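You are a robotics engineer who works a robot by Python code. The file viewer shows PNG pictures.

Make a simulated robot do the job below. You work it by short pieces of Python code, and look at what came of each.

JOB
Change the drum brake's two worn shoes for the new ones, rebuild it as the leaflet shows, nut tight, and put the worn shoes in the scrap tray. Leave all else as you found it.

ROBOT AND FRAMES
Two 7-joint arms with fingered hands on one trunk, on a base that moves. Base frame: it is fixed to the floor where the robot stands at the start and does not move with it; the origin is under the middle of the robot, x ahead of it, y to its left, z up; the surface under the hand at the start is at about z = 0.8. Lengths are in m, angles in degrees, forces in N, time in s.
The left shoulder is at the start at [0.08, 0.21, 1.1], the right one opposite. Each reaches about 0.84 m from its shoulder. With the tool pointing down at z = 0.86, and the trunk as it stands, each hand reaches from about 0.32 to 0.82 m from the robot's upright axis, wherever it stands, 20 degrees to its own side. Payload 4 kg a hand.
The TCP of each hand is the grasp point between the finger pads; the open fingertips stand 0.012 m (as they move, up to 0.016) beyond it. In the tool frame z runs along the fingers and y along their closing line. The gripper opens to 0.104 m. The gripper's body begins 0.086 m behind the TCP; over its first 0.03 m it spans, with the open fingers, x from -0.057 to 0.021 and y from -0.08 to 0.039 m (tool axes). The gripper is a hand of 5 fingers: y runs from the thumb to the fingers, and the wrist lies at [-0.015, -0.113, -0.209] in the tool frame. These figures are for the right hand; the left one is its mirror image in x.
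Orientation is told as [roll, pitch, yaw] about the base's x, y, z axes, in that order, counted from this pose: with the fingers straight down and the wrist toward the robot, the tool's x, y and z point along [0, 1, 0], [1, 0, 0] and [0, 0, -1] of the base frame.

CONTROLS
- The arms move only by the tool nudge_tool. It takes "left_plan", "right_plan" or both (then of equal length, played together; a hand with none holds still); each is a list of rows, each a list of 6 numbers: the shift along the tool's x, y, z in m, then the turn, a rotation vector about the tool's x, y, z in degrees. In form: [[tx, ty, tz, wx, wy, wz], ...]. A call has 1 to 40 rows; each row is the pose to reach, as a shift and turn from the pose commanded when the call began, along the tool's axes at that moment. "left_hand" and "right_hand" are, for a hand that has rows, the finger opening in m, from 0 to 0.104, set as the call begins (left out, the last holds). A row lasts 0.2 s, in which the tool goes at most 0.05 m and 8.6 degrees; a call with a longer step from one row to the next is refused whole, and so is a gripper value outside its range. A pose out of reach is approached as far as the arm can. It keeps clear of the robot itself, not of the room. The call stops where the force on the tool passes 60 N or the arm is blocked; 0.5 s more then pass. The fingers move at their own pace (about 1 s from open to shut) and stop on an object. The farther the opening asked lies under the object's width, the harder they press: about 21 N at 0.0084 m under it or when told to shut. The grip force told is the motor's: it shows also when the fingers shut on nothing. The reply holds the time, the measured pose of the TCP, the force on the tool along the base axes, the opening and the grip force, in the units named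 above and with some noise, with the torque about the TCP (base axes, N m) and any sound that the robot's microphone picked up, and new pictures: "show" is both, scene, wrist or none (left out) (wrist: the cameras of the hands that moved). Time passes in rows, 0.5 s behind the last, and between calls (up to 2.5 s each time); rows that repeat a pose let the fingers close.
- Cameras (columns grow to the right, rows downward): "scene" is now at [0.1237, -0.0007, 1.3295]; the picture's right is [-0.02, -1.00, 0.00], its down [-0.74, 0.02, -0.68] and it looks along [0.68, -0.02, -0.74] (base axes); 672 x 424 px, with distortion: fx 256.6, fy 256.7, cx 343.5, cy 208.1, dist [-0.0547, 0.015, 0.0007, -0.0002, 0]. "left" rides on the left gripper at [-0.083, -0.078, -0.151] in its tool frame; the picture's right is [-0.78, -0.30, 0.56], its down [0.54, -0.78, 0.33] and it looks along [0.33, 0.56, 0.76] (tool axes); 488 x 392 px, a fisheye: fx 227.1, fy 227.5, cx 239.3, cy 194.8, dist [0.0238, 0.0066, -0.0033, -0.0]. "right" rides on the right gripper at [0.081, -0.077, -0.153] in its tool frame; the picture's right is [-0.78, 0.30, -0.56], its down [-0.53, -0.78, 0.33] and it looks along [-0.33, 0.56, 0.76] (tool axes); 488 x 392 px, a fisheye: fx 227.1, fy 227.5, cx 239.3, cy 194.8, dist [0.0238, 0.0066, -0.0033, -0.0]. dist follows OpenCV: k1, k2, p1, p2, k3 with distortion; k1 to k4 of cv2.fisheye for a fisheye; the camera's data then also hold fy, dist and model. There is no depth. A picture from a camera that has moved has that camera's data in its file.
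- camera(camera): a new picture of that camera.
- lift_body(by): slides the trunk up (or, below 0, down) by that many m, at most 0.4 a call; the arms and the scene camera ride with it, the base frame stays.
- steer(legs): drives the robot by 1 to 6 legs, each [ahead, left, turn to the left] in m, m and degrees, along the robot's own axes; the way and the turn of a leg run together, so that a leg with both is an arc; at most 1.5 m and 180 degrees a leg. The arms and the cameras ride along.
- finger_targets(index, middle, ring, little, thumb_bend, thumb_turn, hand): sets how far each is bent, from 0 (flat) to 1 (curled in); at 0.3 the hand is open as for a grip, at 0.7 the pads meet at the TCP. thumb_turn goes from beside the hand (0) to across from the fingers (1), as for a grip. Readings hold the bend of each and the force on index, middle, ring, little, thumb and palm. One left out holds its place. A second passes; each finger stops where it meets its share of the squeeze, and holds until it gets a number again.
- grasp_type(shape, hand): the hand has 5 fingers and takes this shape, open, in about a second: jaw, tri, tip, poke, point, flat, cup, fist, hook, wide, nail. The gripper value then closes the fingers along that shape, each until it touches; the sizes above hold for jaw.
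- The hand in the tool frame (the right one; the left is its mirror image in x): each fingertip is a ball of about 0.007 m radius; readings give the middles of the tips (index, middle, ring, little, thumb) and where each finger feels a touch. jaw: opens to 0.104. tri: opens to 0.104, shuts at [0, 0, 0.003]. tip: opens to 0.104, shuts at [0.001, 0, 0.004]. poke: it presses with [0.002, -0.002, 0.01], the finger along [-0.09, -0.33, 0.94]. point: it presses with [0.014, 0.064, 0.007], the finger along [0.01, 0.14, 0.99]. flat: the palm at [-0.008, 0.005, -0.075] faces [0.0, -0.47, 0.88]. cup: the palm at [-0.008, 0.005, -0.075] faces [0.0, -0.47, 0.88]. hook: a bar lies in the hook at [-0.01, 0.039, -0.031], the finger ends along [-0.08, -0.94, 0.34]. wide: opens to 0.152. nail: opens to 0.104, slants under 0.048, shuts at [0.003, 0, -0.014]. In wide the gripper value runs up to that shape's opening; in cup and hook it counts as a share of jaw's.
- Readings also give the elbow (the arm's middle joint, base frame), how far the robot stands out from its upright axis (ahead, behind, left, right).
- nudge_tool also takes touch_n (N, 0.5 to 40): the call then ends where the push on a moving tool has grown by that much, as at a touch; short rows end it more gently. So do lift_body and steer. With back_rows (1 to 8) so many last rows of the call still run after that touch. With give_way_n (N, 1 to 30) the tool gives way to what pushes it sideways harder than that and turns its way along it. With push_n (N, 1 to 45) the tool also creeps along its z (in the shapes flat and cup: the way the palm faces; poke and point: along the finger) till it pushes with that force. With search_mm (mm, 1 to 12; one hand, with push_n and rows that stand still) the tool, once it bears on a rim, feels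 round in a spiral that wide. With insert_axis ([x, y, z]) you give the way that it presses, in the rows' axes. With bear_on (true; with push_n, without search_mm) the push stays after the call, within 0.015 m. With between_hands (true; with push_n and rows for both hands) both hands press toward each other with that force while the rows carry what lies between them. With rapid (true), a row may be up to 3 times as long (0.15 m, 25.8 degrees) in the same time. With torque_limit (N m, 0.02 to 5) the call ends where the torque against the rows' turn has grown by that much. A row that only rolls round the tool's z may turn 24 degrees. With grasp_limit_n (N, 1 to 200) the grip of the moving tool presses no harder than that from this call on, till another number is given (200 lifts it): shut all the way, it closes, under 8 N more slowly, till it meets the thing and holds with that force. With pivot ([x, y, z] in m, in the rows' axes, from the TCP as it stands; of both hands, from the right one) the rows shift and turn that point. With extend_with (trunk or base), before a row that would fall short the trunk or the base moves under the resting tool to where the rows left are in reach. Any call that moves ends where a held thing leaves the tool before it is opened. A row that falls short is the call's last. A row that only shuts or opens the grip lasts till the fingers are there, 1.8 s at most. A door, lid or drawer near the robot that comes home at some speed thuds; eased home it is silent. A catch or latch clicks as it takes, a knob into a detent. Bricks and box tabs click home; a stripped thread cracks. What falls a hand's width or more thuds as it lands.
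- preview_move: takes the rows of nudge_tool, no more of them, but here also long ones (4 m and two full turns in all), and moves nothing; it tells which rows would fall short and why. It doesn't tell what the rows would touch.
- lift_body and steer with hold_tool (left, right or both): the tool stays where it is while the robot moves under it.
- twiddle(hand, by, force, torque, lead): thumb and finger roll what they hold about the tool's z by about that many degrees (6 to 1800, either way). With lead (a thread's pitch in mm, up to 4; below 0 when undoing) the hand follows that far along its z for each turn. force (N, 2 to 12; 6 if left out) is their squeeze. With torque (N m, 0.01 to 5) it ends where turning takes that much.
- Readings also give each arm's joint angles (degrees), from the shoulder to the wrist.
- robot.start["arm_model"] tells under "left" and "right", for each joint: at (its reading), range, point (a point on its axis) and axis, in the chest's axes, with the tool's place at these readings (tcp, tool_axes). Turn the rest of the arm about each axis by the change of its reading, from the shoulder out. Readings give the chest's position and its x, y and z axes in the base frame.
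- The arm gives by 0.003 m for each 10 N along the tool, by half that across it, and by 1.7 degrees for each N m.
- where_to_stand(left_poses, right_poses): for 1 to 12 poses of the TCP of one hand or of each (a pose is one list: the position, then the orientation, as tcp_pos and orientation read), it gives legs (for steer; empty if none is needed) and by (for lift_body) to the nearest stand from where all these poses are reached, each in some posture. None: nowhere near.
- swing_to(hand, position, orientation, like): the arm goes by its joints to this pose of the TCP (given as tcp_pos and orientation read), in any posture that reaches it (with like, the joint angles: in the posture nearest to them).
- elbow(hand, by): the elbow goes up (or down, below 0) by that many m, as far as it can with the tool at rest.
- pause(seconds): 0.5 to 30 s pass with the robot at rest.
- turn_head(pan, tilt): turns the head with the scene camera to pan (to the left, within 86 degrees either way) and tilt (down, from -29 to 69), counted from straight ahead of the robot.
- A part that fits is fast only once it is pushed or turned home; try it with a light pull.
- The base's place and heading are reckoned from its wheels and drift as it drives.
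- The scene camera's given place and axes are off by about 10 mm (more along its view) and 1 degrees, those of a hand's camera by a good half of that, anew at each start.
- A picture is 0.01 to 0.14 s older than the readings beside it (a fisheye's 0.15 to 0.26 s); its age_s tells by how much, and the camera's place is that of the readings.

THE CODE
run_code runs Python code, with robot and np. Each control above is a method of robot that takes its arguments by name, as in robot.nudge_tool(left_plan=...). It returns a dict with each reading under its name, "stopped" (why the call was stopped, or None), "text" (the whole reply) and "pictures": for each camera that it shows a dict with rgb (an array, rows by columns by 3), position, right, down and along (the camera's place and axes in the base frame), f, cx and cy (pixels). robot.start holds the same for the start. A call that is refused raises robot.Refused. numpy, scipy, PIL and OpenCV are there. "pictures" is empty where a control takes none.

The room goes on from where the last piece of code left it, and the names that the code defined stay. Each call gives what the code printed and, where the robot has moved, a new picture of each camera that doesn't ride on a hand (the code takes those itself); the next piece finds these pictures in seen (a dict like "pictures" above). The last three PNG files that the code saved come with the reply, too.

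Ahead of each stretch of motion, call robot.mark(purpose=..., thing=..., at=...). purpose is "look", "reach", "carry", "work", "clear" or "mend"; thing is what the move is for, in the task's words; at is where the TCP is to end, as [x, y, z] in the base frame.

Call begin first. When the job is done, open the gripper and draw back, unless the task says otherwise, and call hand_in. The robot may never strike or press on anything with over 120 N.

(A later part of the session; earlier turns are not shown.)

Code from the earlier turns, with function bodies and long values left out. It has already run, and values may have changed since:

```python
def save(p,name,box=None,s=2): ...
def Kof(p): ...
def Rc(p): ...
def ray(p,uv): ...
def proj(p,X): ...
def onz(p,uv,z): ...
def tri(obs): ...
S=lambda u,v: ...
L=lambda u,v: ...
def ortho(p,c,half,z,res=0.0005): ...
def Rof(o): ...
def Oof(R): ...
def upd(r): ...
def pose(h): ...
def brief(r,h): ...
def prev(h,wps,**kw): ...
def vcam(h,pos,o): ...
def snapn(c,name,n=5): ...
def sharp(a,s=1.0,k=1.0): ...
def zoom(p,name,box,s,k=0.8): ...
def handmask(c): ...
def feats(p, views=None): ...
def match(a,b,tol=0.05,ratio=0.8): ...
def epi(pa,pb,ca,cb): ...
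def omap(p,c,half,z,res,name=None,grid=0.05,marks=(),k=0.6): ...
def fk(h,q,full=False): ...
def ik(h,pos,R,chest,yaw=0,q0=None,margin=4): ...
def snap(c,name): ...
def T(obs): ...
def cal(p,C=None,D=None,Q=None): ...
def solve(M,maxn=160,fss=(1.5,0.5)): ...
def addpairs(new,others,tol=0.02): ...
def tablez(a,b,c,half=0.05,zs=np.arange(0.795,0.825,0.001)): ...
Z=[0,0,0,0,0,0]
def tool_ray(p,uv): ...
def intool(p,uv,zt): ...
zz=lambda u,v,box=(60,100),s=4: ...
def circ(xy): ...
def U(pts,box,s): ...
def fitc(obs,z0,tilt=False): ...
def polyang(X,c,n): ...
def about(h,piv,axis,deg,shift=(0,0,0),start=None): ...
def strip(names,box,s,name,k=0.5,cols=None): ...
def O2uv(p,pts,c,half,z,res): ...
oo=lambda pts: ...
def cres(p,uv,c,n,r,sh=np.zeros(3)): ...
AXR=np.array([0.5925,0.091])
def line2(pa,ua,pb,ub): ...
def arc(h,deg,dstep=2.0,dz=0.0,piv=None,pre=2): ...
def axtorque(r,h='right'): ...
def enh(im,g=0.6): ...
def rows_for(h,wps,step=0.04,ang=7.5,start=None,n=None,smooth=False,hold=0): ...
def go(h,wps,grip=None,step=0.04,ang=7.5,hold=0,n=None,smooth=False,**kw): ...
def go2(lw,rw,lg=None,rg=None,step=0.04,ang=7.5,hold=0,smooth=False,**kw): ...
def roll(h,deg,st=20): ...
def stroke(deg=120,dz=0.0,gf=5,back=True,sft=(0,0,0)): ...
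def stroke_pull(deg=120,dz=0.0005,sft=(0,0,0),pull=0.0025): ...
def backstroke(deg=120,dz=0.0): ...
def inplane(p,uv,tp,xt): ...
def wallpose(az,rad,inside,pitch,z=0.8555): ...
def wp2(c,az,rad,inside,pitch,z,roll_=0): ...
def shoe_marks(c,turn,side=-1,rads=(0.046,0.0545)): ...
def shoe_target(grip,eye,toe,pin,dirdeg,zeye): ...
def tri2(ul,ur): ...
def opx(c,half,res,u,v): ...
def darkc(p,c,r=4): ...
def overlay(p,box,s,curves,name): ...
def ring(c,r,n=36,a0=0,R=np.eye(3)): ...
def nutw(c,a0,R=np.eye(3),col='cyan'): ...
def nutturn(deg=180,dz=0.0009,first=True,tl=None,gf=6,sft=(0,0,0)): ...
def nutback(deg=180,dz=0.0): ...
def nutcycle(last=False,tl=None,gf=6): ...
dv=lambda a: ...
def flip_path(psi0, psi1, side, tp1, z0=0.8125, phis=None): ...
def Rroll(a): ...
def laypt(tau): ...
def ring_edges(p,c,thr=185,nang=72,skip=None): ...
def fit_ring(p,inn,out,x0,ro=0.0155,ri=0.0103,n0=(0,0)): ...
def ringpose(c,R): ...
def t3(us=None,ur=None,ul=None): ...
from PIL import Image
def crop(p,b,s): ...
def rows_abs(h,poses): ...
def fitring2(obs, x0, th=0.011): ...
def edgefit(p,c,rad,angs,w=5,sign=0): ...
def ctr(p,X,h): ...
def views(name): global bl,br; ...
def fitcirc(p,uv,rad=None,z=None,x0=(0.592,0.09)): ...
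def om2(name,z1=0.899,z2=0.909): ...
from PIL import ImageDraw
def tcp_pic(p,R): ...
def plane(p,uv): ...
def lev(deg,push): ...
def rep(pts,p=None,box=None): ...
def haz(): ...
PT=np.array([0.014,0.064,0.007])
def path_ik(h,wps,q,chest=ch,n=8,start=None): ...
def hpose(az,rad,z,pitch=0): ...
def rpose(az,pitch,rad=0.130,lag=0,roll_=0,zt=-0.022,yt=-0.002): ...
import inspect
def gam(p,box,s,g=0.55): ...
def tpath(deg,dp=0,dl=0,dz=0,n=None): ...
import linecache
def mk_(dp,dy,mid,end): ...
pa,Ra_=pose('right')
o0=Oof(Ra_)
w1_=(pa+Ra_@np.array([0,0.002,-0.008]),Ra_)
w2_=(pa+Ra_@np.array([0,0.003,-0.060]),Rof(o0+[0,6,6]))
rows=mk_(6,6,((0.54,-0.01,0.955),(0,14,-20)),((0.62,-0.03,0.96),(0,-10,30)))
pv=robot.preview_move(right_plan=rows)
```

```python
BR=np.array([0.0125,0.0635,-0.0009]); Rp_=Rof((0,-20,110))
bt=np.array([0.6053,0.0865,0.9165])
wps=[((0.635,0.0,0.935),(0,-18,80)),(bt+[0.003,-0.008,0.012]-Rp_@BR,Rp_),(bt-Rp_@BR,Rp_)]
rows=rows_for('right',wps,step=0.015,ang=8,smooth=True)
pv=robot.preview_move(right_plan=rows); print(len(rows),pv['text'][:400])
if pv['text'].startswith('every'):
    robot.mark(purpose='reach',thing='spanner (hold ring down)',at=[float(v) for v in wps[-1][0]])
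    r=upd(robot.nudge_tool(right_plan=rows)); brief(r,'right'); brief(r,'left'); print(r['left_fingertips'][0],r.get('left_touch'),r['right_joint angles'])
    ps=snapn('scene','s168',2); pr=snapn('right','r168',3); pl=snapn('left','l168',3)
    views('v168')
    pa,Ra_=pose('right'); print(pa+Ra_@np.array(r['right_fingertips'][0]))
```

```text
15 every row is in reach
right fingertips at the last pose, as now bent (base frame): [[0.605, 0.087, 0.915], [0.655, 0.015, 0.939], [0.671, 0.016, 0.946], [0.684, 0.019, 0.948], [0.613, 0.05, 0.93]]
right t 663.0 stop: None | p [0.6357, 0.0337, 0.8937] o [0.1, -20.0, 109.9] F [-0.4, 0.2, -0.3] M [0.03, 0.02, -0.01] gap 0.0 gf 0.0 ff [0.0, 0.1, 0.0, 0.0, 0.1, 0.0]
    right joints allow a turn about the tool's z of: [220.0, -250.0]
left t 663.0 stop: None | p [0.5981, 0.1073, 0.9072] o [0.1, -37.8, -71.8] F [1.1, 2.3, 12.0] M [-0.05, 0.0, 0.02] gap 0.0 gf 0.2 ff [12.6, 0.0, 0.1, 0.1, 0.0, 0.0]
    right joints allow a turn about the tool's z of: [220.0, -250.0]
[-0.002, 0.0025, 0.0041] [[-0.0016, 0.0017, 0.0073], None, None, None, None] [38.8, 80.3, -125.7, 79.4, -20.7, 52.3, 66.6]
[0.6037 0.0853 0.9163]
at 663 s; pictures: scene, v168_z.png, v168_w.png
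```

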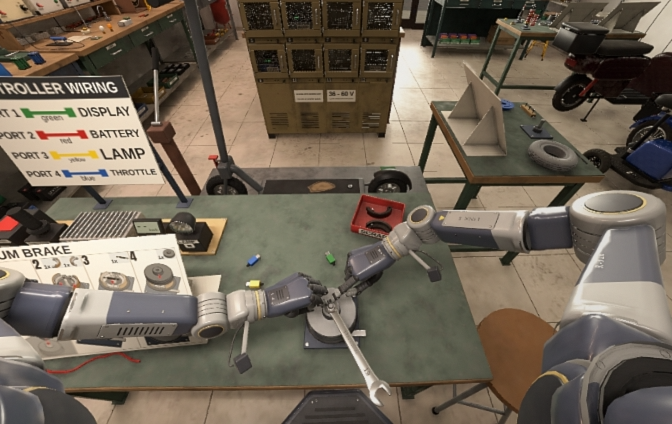

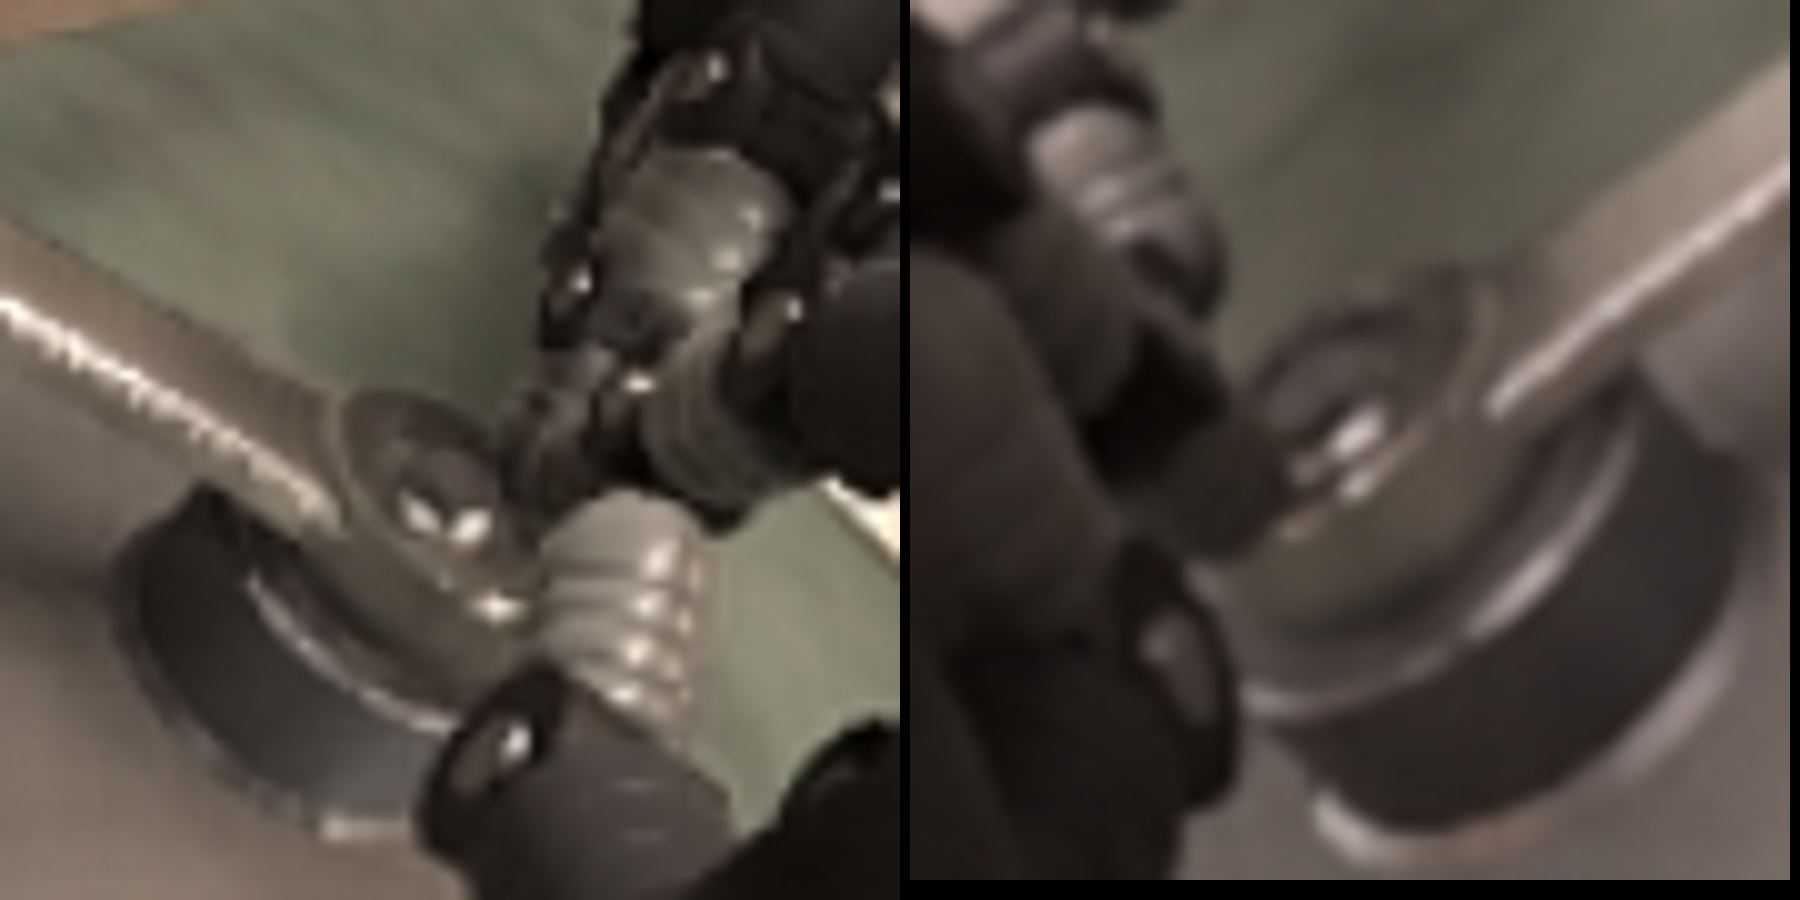

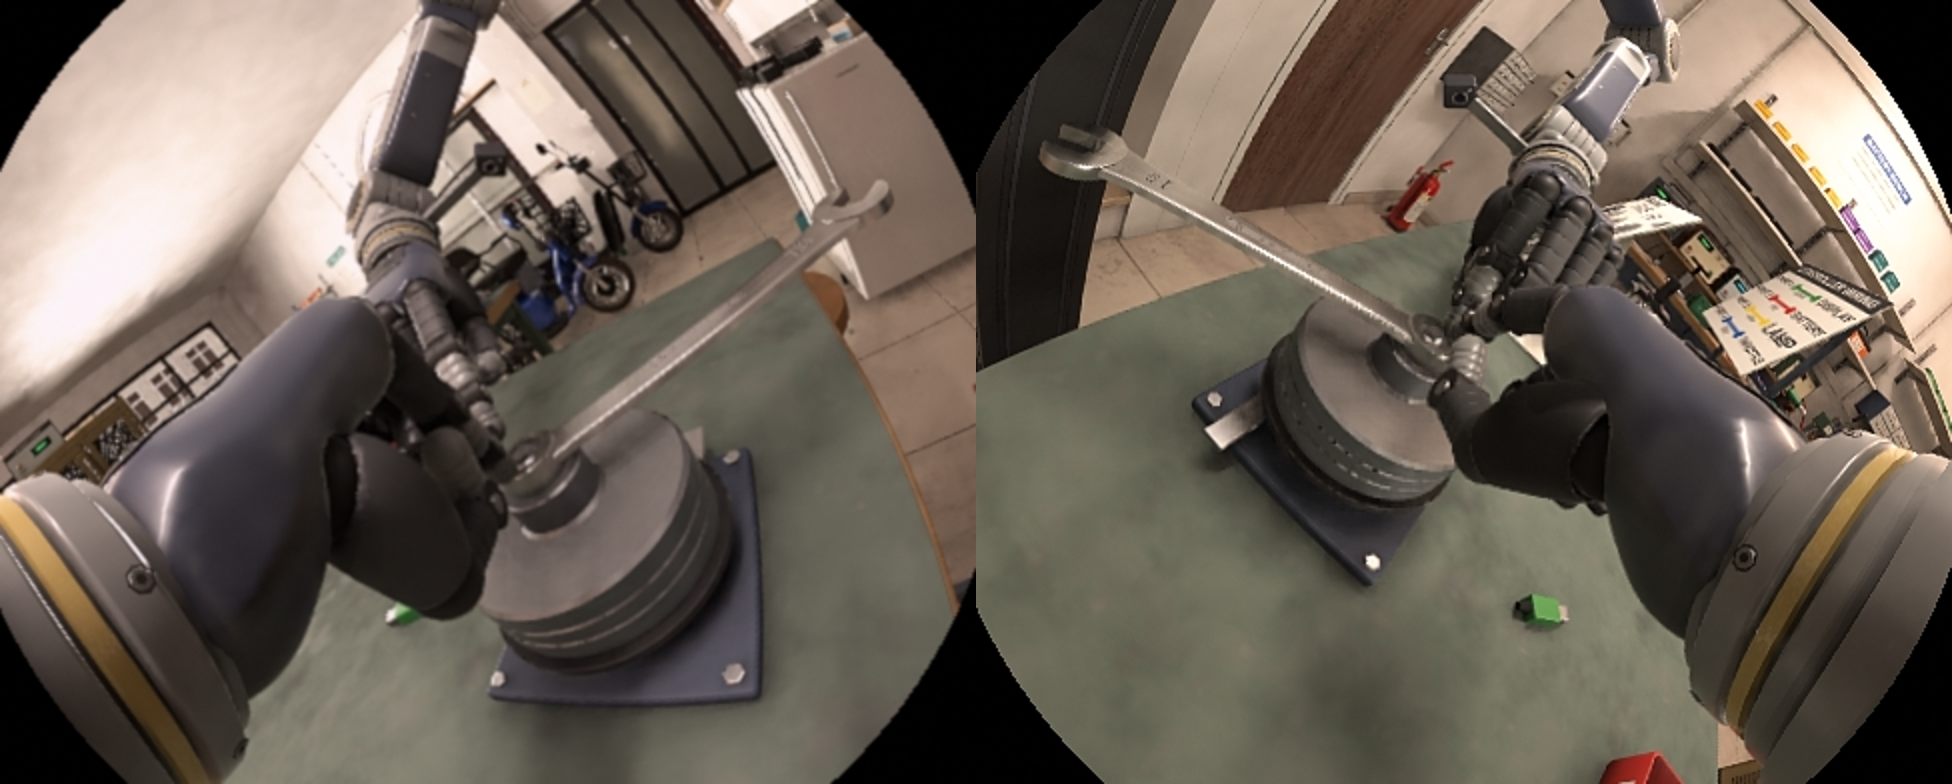

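```python
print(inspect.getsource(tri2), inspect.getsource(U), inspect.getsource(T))
w=Image.new('RGB',(1800,900)); br=ctr(pr,(0.598,0.089,0.905),25); bl=ctr(pl,(0.598,0.089,0.905),25)
w.paste(gam(pr,br,18,0.6),(0,0)); w.paste(gam(pl,bl,18,0.6),(900,0))
dd=ImageDraw.Draw(w)
pa,Ra_=pose('right'); bR_=pa+Ra_@np.array(r['right_fingertips'][0])
for P_,b,ox in ((pr,br,0),(pl,bl,900)):
    for X_,c_ in ((bR_,'red'),((0.5925,0.091,0.9035),'cyan')):
        u=np.ravel(proj(cal(P_),np.array(X_,float))); u=(u+0.5-np.array(b[:2]))*18
        dd.ellipse([u[0]+ox-6,u[1]-6,u[0]+ox+6,u[1]+6],outline=c_,width=2)
w.save('t.png'); print(br,bl)
```

```text
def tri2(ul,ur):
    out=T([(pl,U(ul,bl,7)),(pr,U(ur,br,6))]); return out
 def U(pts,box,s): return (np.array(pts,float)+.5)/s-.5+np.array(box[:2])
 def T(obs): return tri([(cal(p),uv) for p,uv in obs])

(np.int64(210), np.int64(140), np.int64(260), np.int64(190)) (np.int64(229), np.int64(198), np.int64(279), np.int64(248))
at 663 s; pictures: t.png
```

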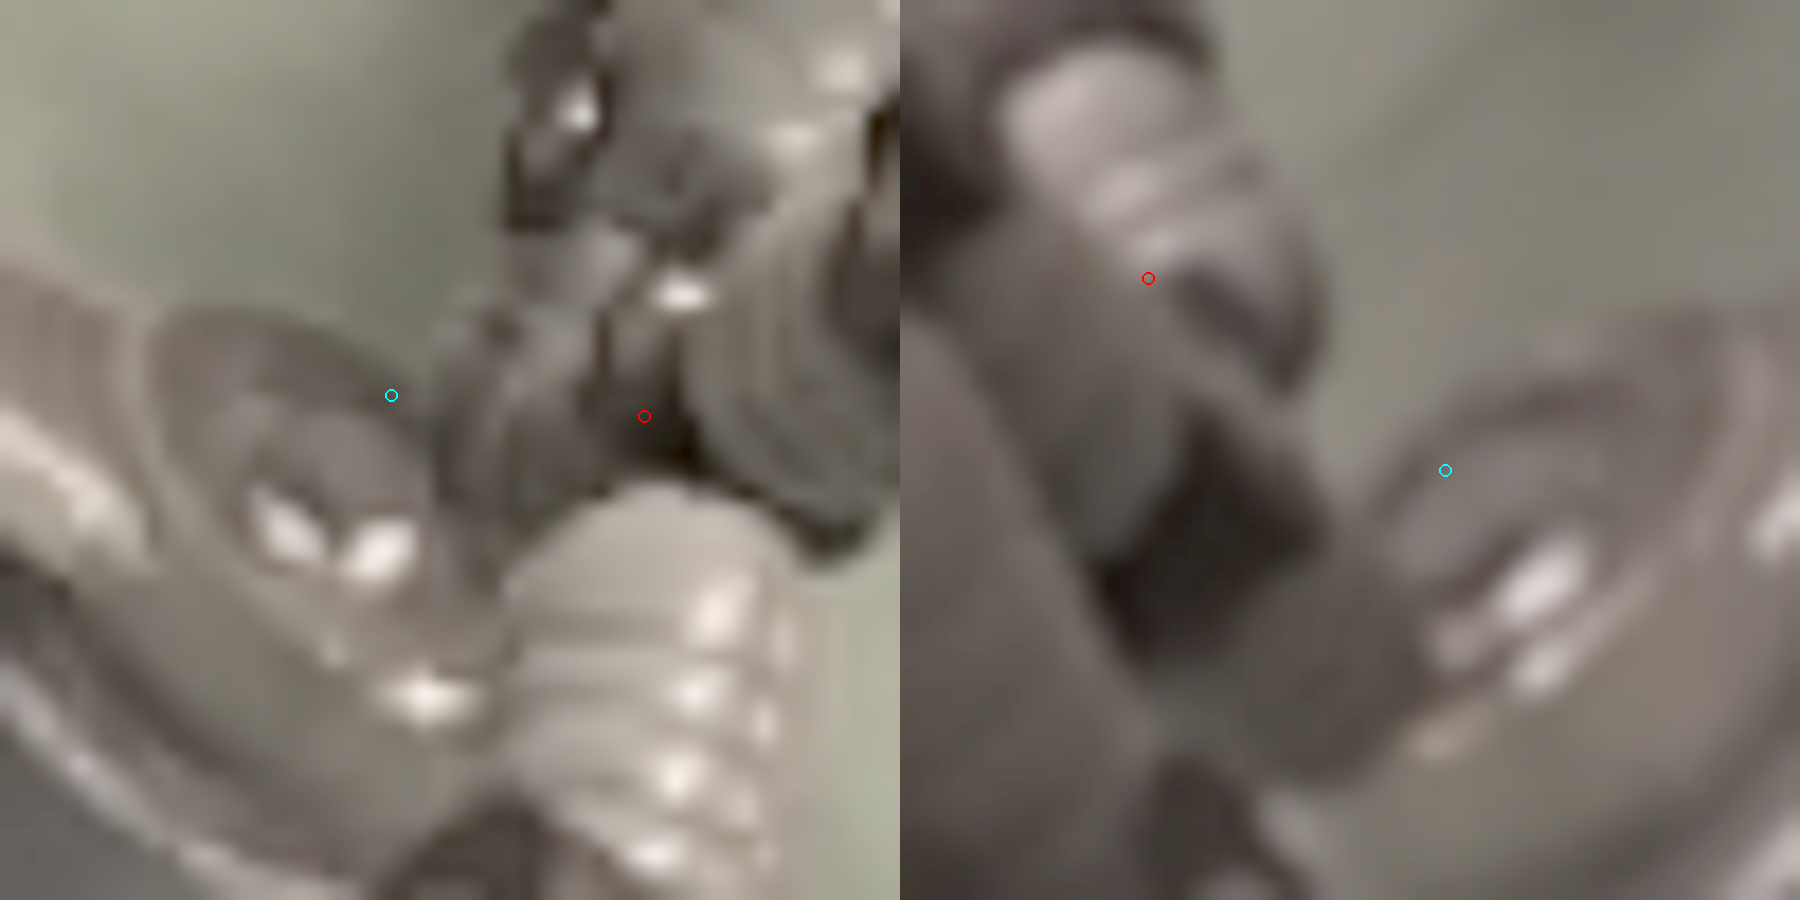

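```python
A1=T([(pr,U((345,470),br,18)),(pl,U((595,495),bl,18))]); B1=T([(pr,U((635,418),br,18)),(pl,U((305,275),bl,18))])
print(A1,B1)
A1=np.array(A1[0] if isinstance(A1,tuple) else A1); B1=np.array(B1[0] if isinstance(B1,tuple) else B1); print(B1-A1)
# single-view check with known heights
print(onz(cal(pr),U((345,470),br,18),0.9035), bR_)
zoom(ps,'s.png',(300,270,380,340),12)
```

```text
(array([0.5936, 0.0881, 0.8995]), [array([-0., -0.]), array([-0.1,  0. ])]) (array([0.6027, 0.0844, 0.9153]), [array([-1.2, -0. ]), array([-1.3, -0. ])])
[ 0.009  -0.0037  0.0158]
[0.5942 0.0807 0.9035] [0.6037 0.0853 0.9163]
at 663 s; pictures: s.png
```

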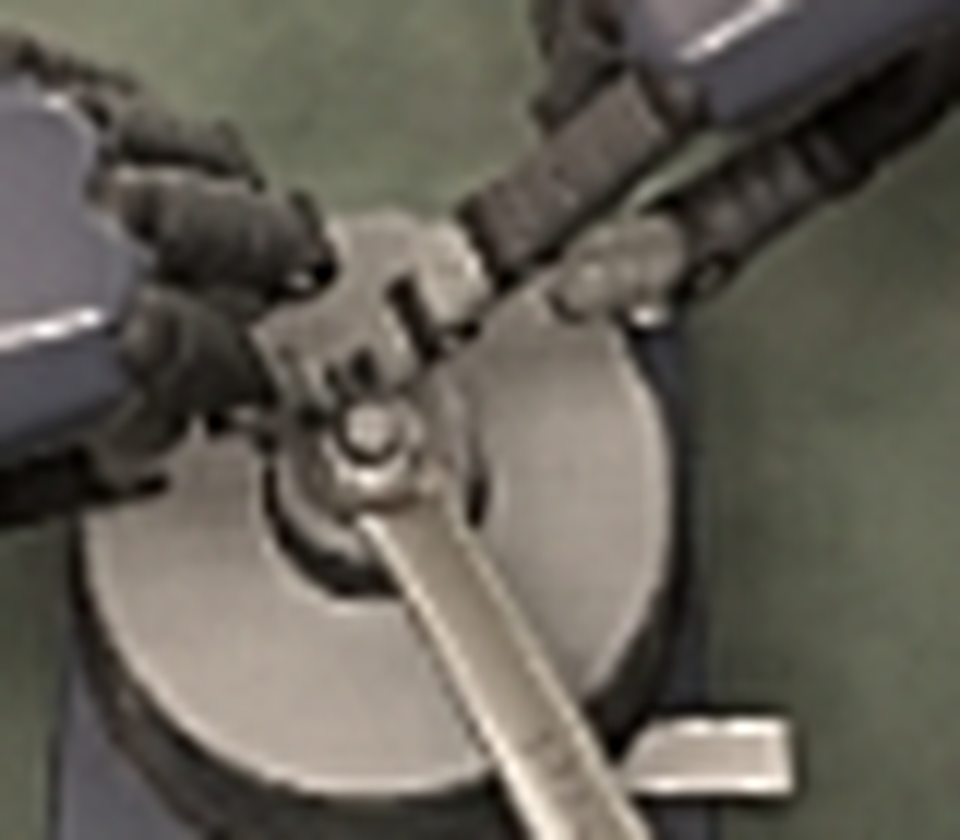

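```python
pa,Ra_=pose('right')
robot.mark(purpose='work',thing='spanner (hold ring down)',at=[float(v) for v in pa+[0.0035,-0.0015,-0.011]])
rows=rows_abs('right',[(pa+np.array([0.0035*min(1,k/2),-0.0015*min(1,k/2),-0.002*k]),Ra_) for k in range(1,9)])
r=upd(robot.nudge_tool(right_plan=rows,touch_n=3)); brief(r,'right'); brief(r,'left'); print(r.get('right_touch'))
pa,Ra_=pose('right'); print(pa+Ra_@np.array(r['right_fingertips'][0]))
tch=r.get('right_touch')
if r['stopped'] and tch and tch[0] is not None:
    print('contact dir',Ra_@(np.array(tch[0])-np.array(r['right_fingertips'][0])))
ps=snapn('scene','s169',3); pr=snapn('right','r169',3); pl=snapn('left','l169',3)
views('v169'); zoom(ps,'s.png',(300,270,380,340),12)
```

```text
right t 664.8 stop: stopped in row 7 (right hand): the force on the tool changed by as much as was asked; the commanded pose now lies on the row's line, as far along as the tool got | p [0.642, 0.0361, 0.886] o [0.1, -20.3, 109.9] F [0.2, 0.4, 2.9] M [0.09, 0.01, 0.01] gap 0.0 gf 0.1 ff [2.0, 0.0, 0.0, 0.0, 0.0, 0.0]
    right joints allow a turn about the tool's z of: [220.0, -250.0] / stopped in row 7 (right hand): the force on the tool changed by as much as was asked; the commanded pose now lies on the row's line, as far along as the tool got
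left t 664.8 stop: stopped in row 7 (right hand): the force on the tool changed by as much as was asked; the commanded pose now lies on the row's line, as far along as the tool got | p [0.5981, 0.1074, 0.9071] o [0.1, -37.8, -71.8] F [1.8, 2.8, 12.1] M [-0.07, 0.03, 0.01] gap 0.0 gf 0.0 ff [12.8, 0.0, 0.0, 0.0, 0.0, 0.1]
    right joints allow a turn about the tool's z of: [220.0, -250.0] / stopped in row 7 (right hand): the force on the tool changed by as much as was asked; the commanded pose now lies on the row's line, as far along as the tool got
[[0.0138, 0.0608, 0.005], None, None, None, None]
[0.6088 0.0872 0.9081]
contact dir [ 0.0002 -0.0005 -0.0057]
at 665 s; pictures: scene, v169_z.png, v169_w.png, s.png
```

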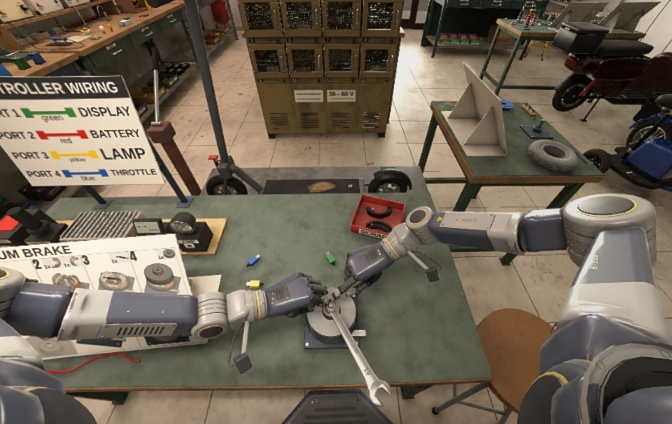

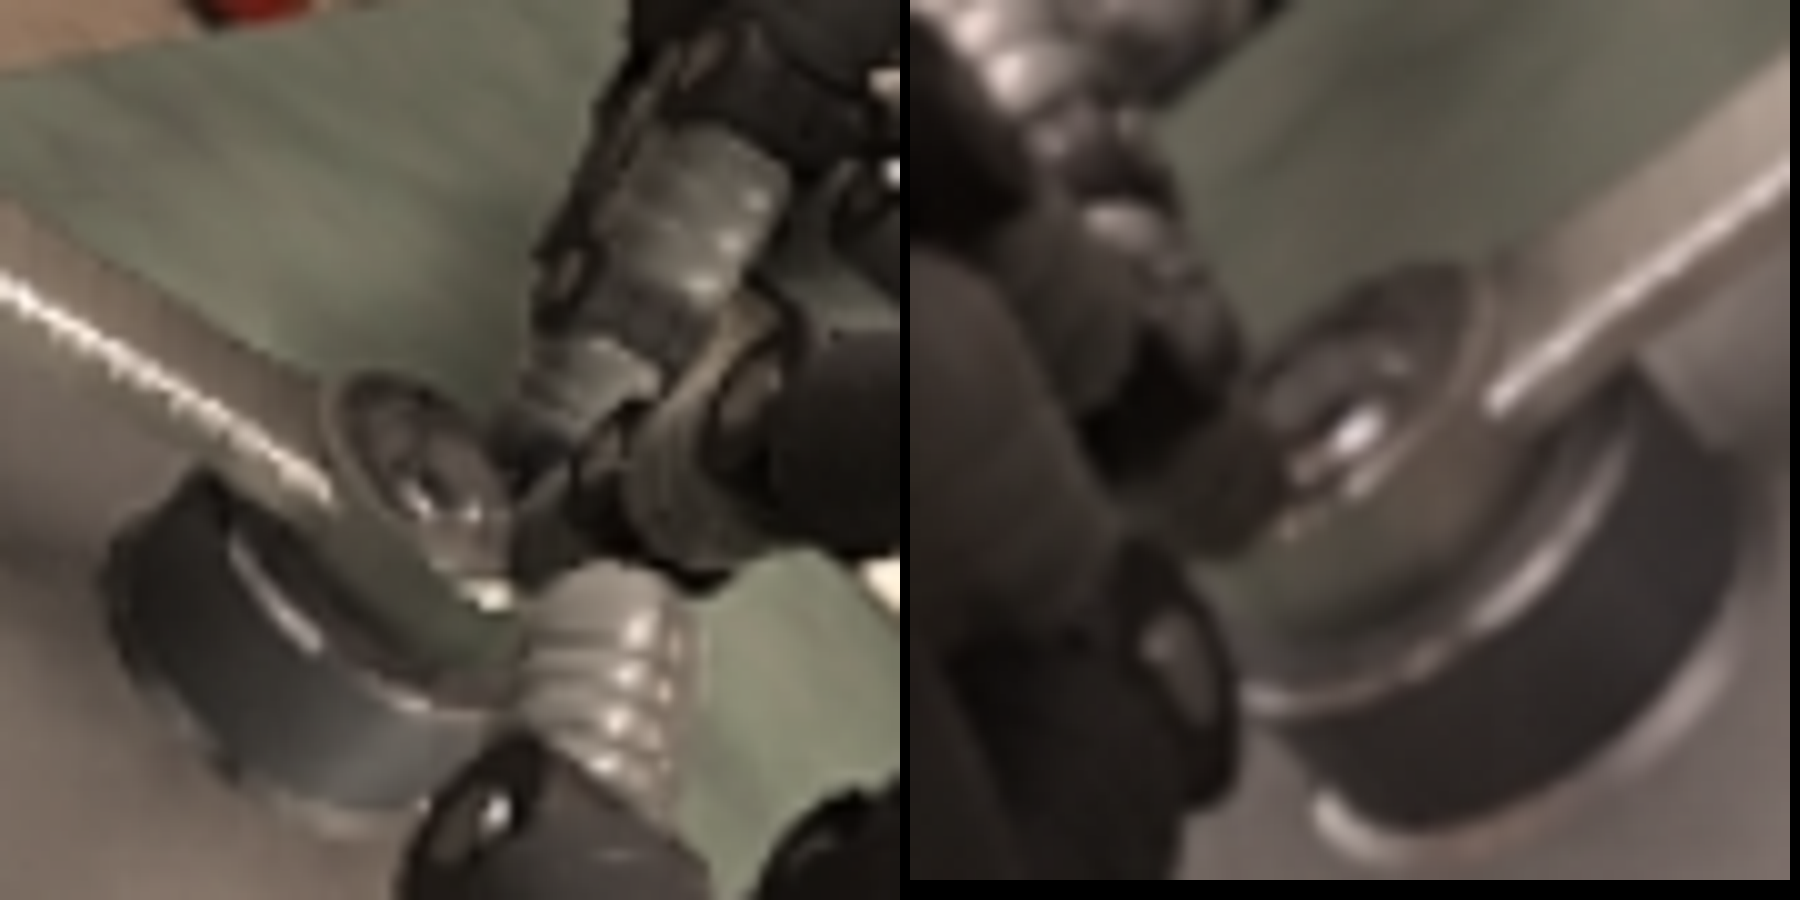

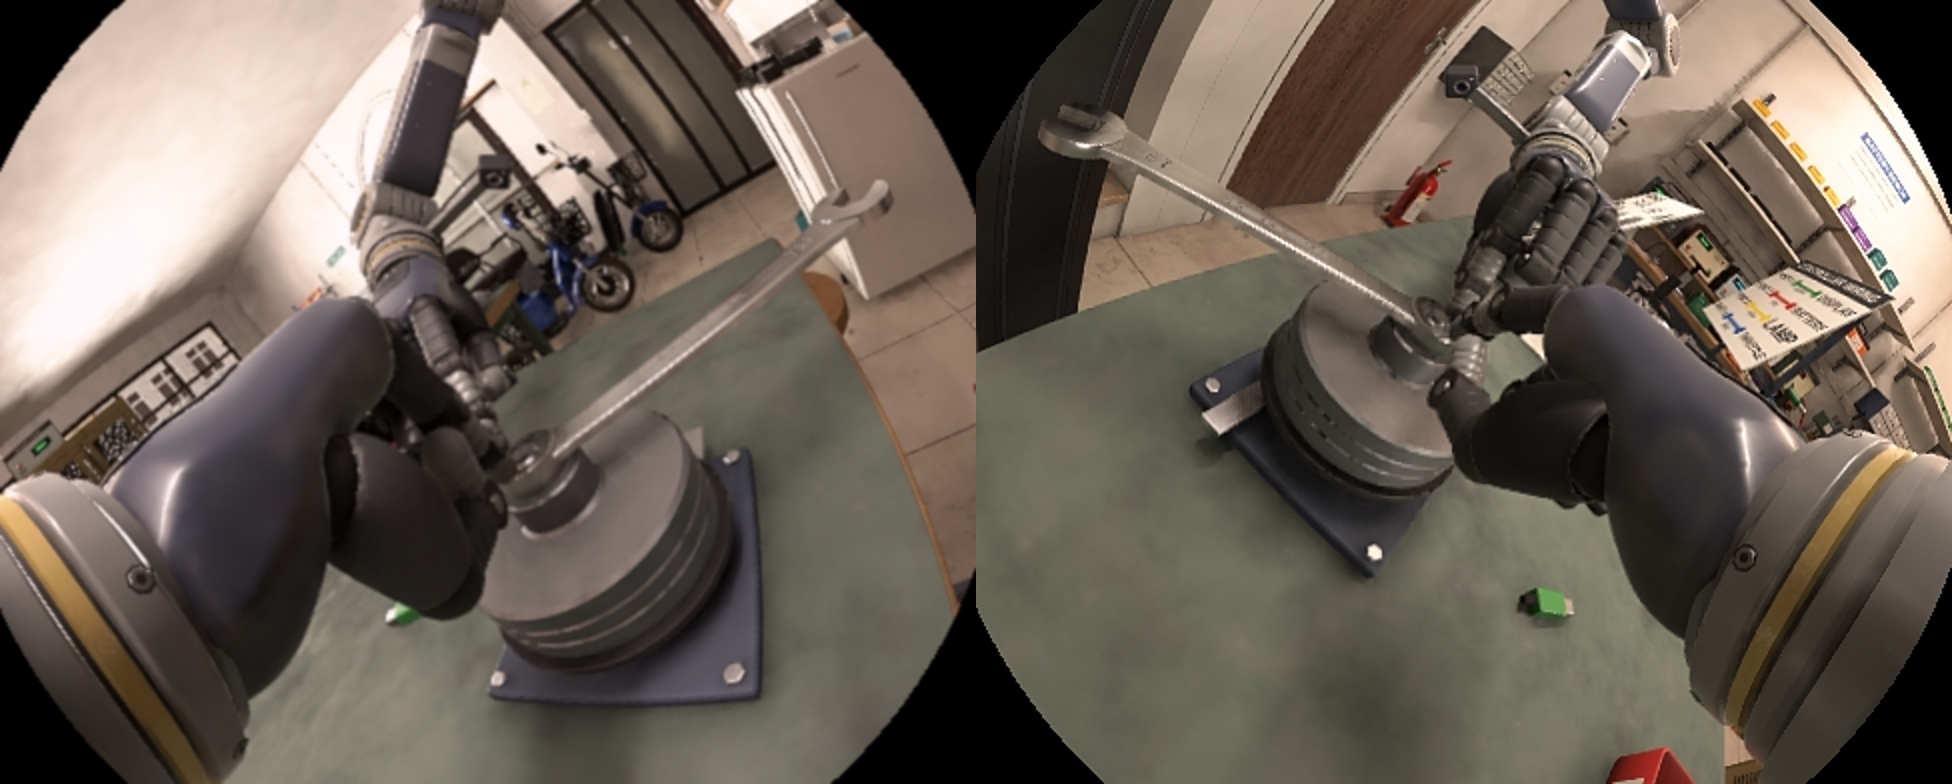

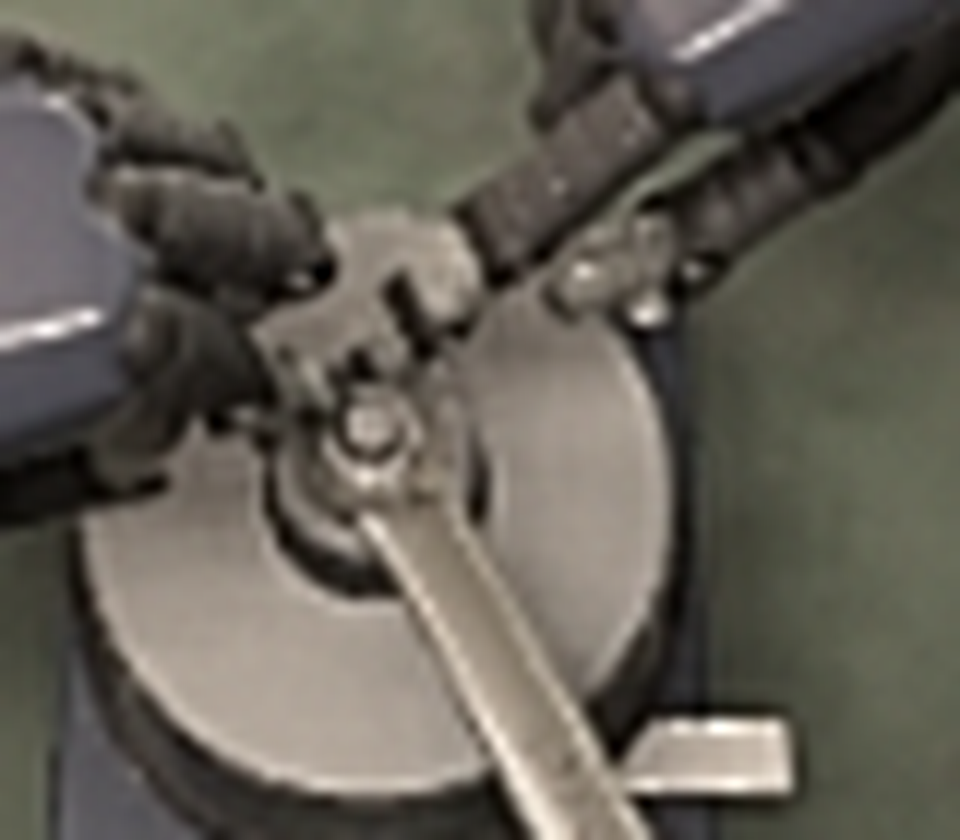

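```python
dn=[float(v) for v in pose('right')[1].T@np.array([0,0,-1.])]
r=upd(robot.nudge_tool(right_plan=[Z]*5,push_n=10,bear_on=True,insert_axis=dn)); brief(r,'right'); brief(r,'left'); print(r.get('right_touch'),r['right_fingertips'][0])
pa,Ra_=pose('right'); print(pa+Ra_@np.array(r['right_fingertips'][0]),'contact dir',Ra_@(np.array(r['right_touch'][0])-np.array(r['right_fingertips'][0])))
print([l for l in r['text'].split('\n') if 'pressing' in l])
ps=snapn('scene','s170',3); pr=snapn('right','r170',3); pl=snapn('left','l170',3)
views('v170')
# earlier nail grips on the spanner
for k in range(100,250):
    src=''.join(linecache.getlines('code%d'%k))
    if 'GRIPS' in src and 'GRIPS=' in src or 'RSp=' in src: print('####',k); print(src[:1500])
```

```text
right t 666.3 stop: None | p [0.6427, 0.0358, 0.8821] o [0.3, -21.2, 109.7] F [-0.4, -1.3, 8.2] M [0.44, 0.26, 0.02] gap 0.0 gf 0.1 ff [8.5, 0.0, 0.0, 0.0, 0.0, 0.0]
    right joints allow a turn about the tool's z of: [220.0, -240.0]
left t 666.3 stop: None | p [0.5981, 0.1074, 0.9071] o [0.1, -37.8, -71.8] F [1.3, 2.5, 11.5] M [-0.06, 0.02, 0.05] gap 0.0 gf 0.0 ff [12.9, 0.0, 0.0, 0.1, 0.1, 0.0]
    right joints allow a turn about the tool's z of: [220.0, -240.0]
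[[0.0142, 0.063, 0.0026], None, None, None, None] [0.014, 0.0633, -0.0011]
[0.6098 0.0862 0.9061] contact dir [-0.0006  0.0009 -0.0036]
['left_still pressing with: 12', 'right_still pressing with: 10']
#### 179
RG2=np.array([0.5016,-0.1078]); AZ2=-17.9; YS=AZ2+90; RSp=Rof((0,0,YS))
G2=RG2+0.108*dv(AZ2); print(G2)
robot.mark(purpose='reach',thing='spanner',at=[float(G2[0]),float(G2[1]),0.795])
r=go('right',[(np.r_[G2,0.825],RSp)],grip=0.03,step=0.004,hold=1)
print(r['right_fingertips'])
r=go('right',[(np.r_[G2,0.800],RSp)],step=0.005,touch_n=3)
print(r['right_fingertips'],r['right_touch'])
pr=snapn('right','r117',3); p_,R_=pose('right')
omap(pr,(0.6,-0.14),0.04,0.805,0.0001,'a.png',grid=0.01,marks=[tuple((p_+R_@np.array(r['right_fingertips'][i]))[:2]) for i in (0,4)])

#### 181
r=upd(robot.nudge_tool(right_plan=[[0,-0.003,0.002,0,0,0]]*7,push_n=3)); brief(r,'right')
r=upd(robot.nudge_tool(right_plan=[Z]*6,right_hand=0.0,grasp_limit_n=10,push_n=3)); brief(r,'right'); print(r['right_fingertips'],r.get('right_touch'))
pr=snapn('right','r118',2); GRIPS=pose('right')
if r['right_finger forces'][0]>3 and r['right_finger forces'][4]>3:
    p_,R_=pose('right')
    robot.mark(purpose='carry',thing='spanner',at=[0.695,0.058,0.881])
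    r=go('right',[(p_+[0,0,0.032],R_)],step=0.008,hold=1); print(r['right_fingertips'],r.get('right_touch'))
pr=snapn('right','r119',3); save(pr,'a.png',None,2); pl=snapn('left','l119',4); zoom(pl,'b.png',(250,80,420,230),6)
at 666 s; pictures: scene, v170_z.png, v170_w.png
```

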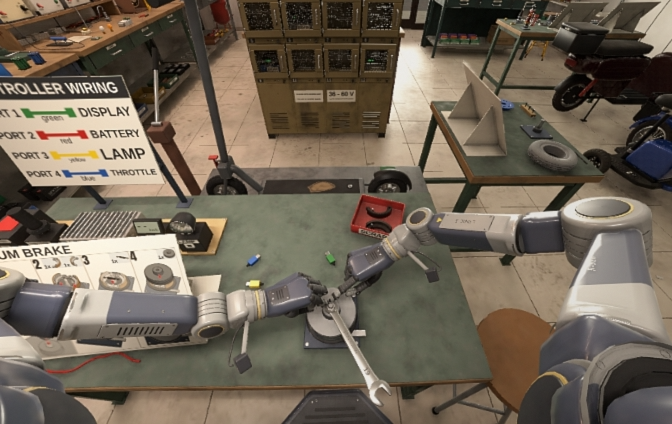

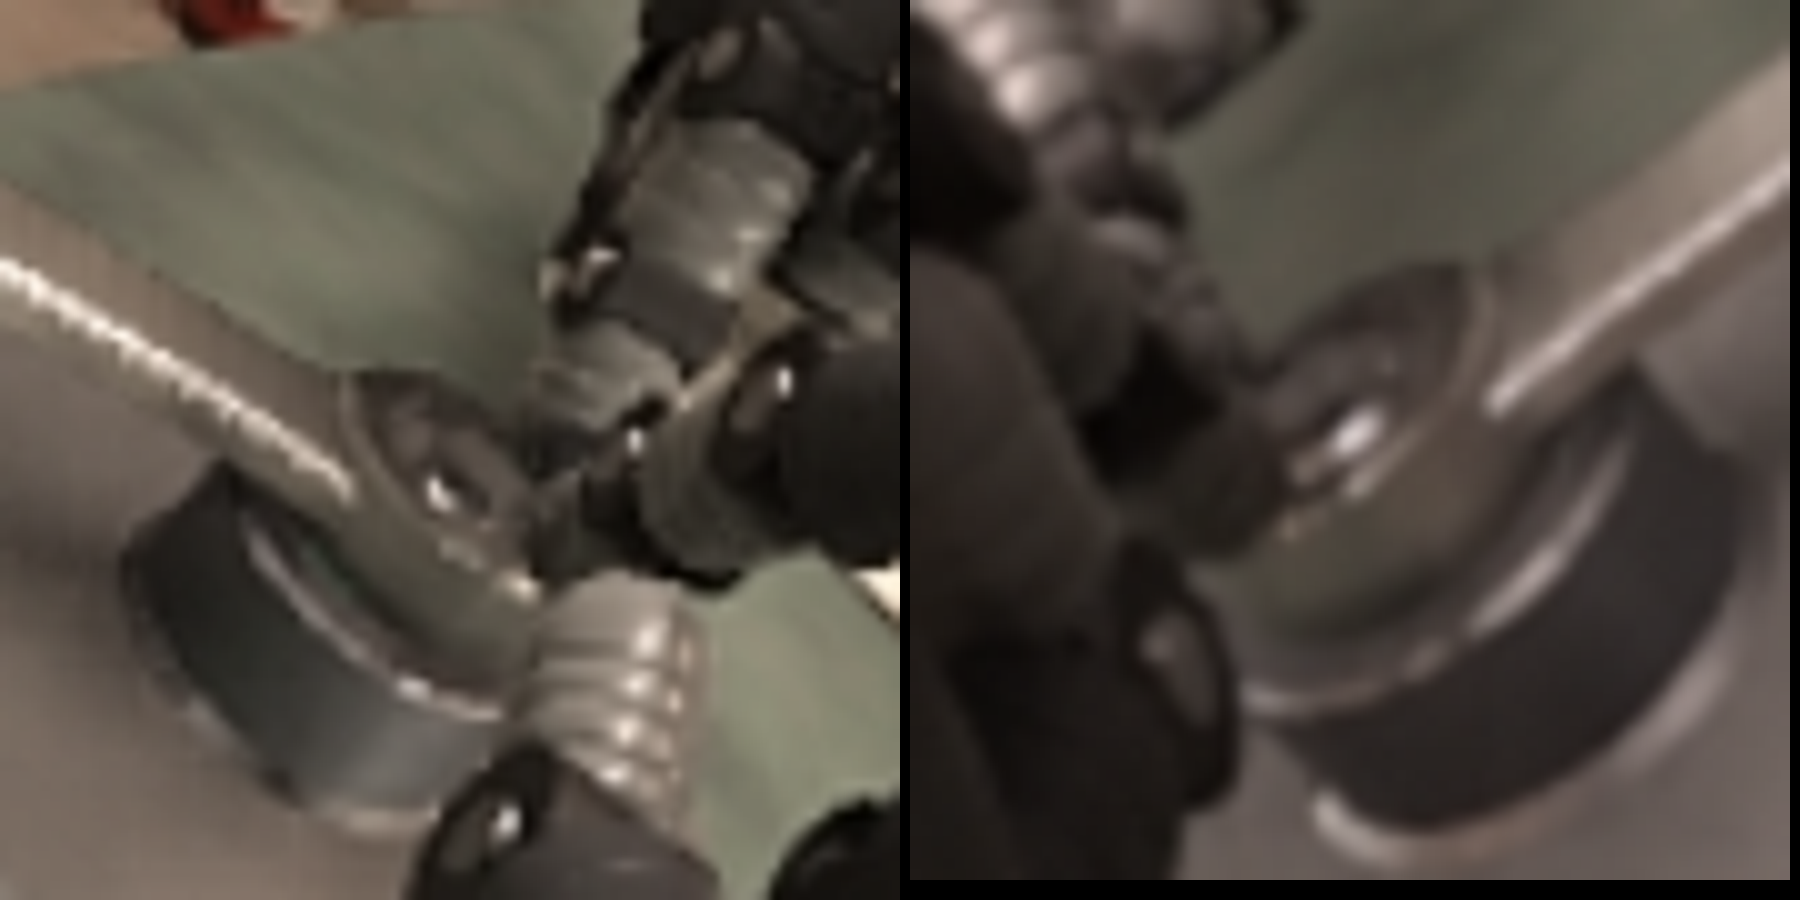

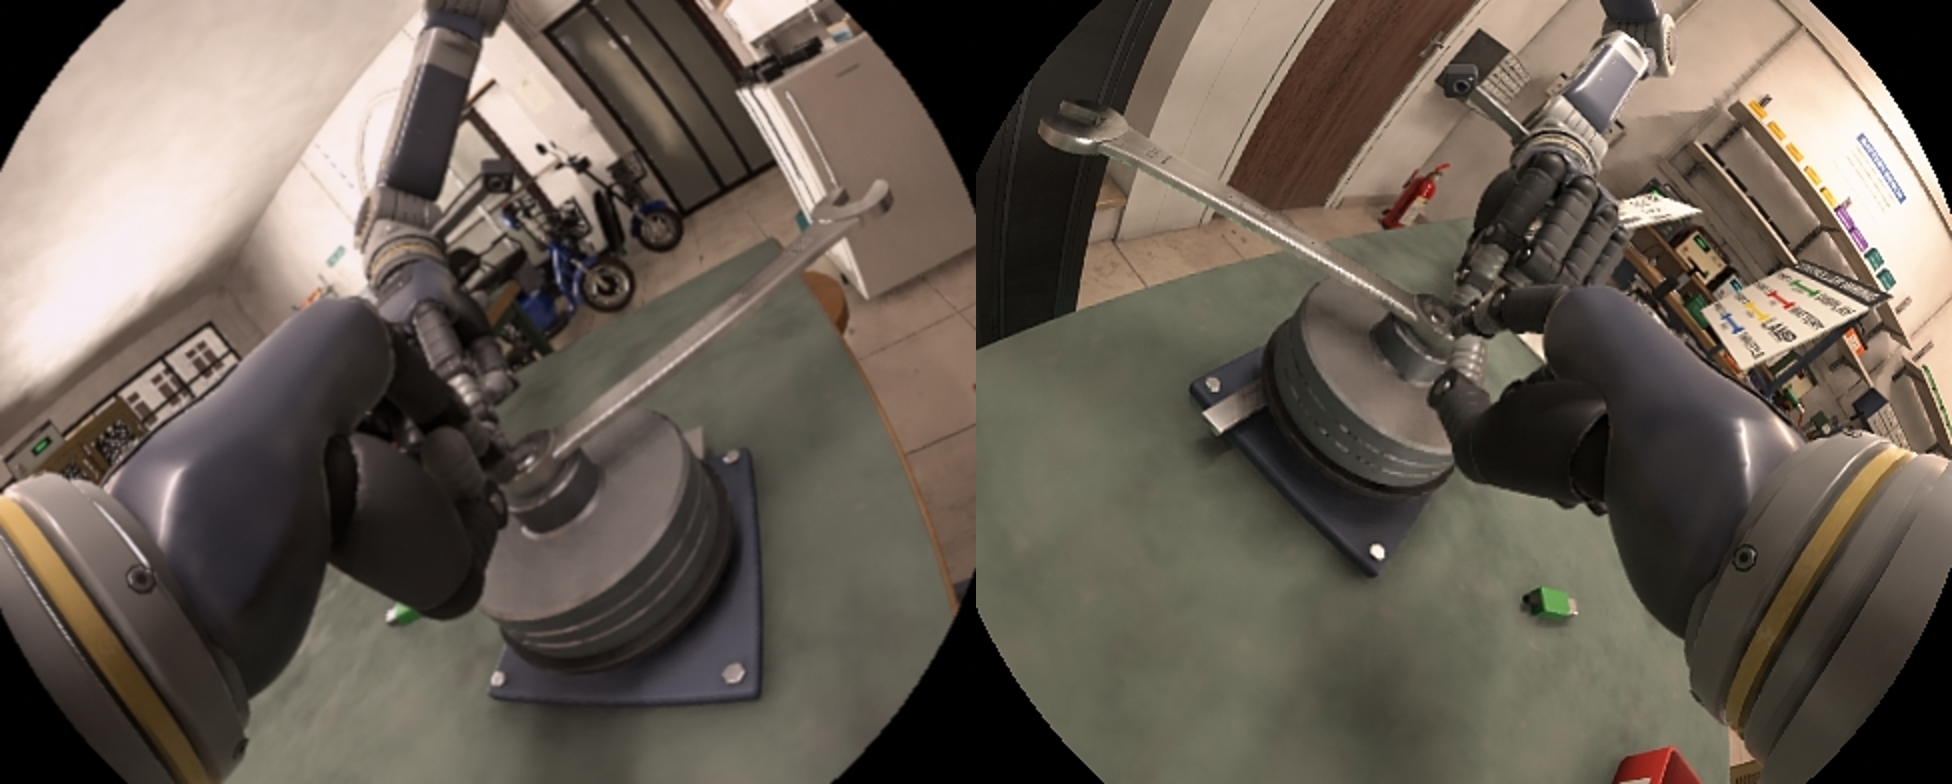

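```python
pa,Ra_=pose('left')
AZH=-151.8
G_=hpose(AZH,0.098,0.879); print(G_[0])
path=[(pa+[0,0.002,0.008],Ra_),(pa+[-0.02,0.015,0.03],Rof((0,-30,-70))),(np.array([0.50,0.115,0.945]),Rof((0,-12,-62))),hpose(AZH,0.098,0.92),G_,hpose(AZH,0.098,0.92),
      (np.array([0.62,0.15,0.93]),Rof((0,0,-30))),(np.array([0.80,0.19,0.88]),Rof((0,0,5))),(np.array([0.9155,0.218,0.83]),Rof((0,0,15.5))),(np.array([0.9155,0.218,0.792]),Rof((0,0,15.5)))]
pv=robot.preview_move(left_plan=rows_abs('left',path)); print(pv['text'][:500])
omap(ps,(0.50,0.045),0.12,0.896,0.00024,'a.png',grid=0.02,marks=[tuple(AXR+q*dv(AZH)) for q in (0,0.05,0.1,0.15,0.2)])
im=Image.fromarray(pr['rgb']).resize((1464,1176),Image.BICUBIC); dd=ImageDraw.Draw(im)
for q in (0,0.05,0.1,0.15,0.2):
    u=(np.ravel(proj(cal(pr),np.r_[AXR+q*dv(AZH),0.895]))+0.5)*3; dd.ellipse([u[0]-3,u[1]-3,u[0]+3,u[1]+3],outline='red')
im.crop((0,100,900,700)).resize((1800,1200)).save('b.png')
```

```text
[0.5086 0.0449 0.879 ]
every row is in reach
left fingertips at the last pose, as now bent (base frame): [[0.919, 0.218, 0.782], [0.909, 0.226, 0.833], [0.902, 0.24, 0.841], [0.898, 0.252, 0.848], [0.914, 0.212, 0.827]]
at 666 s; pictures: scene, a.png, b.png
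```

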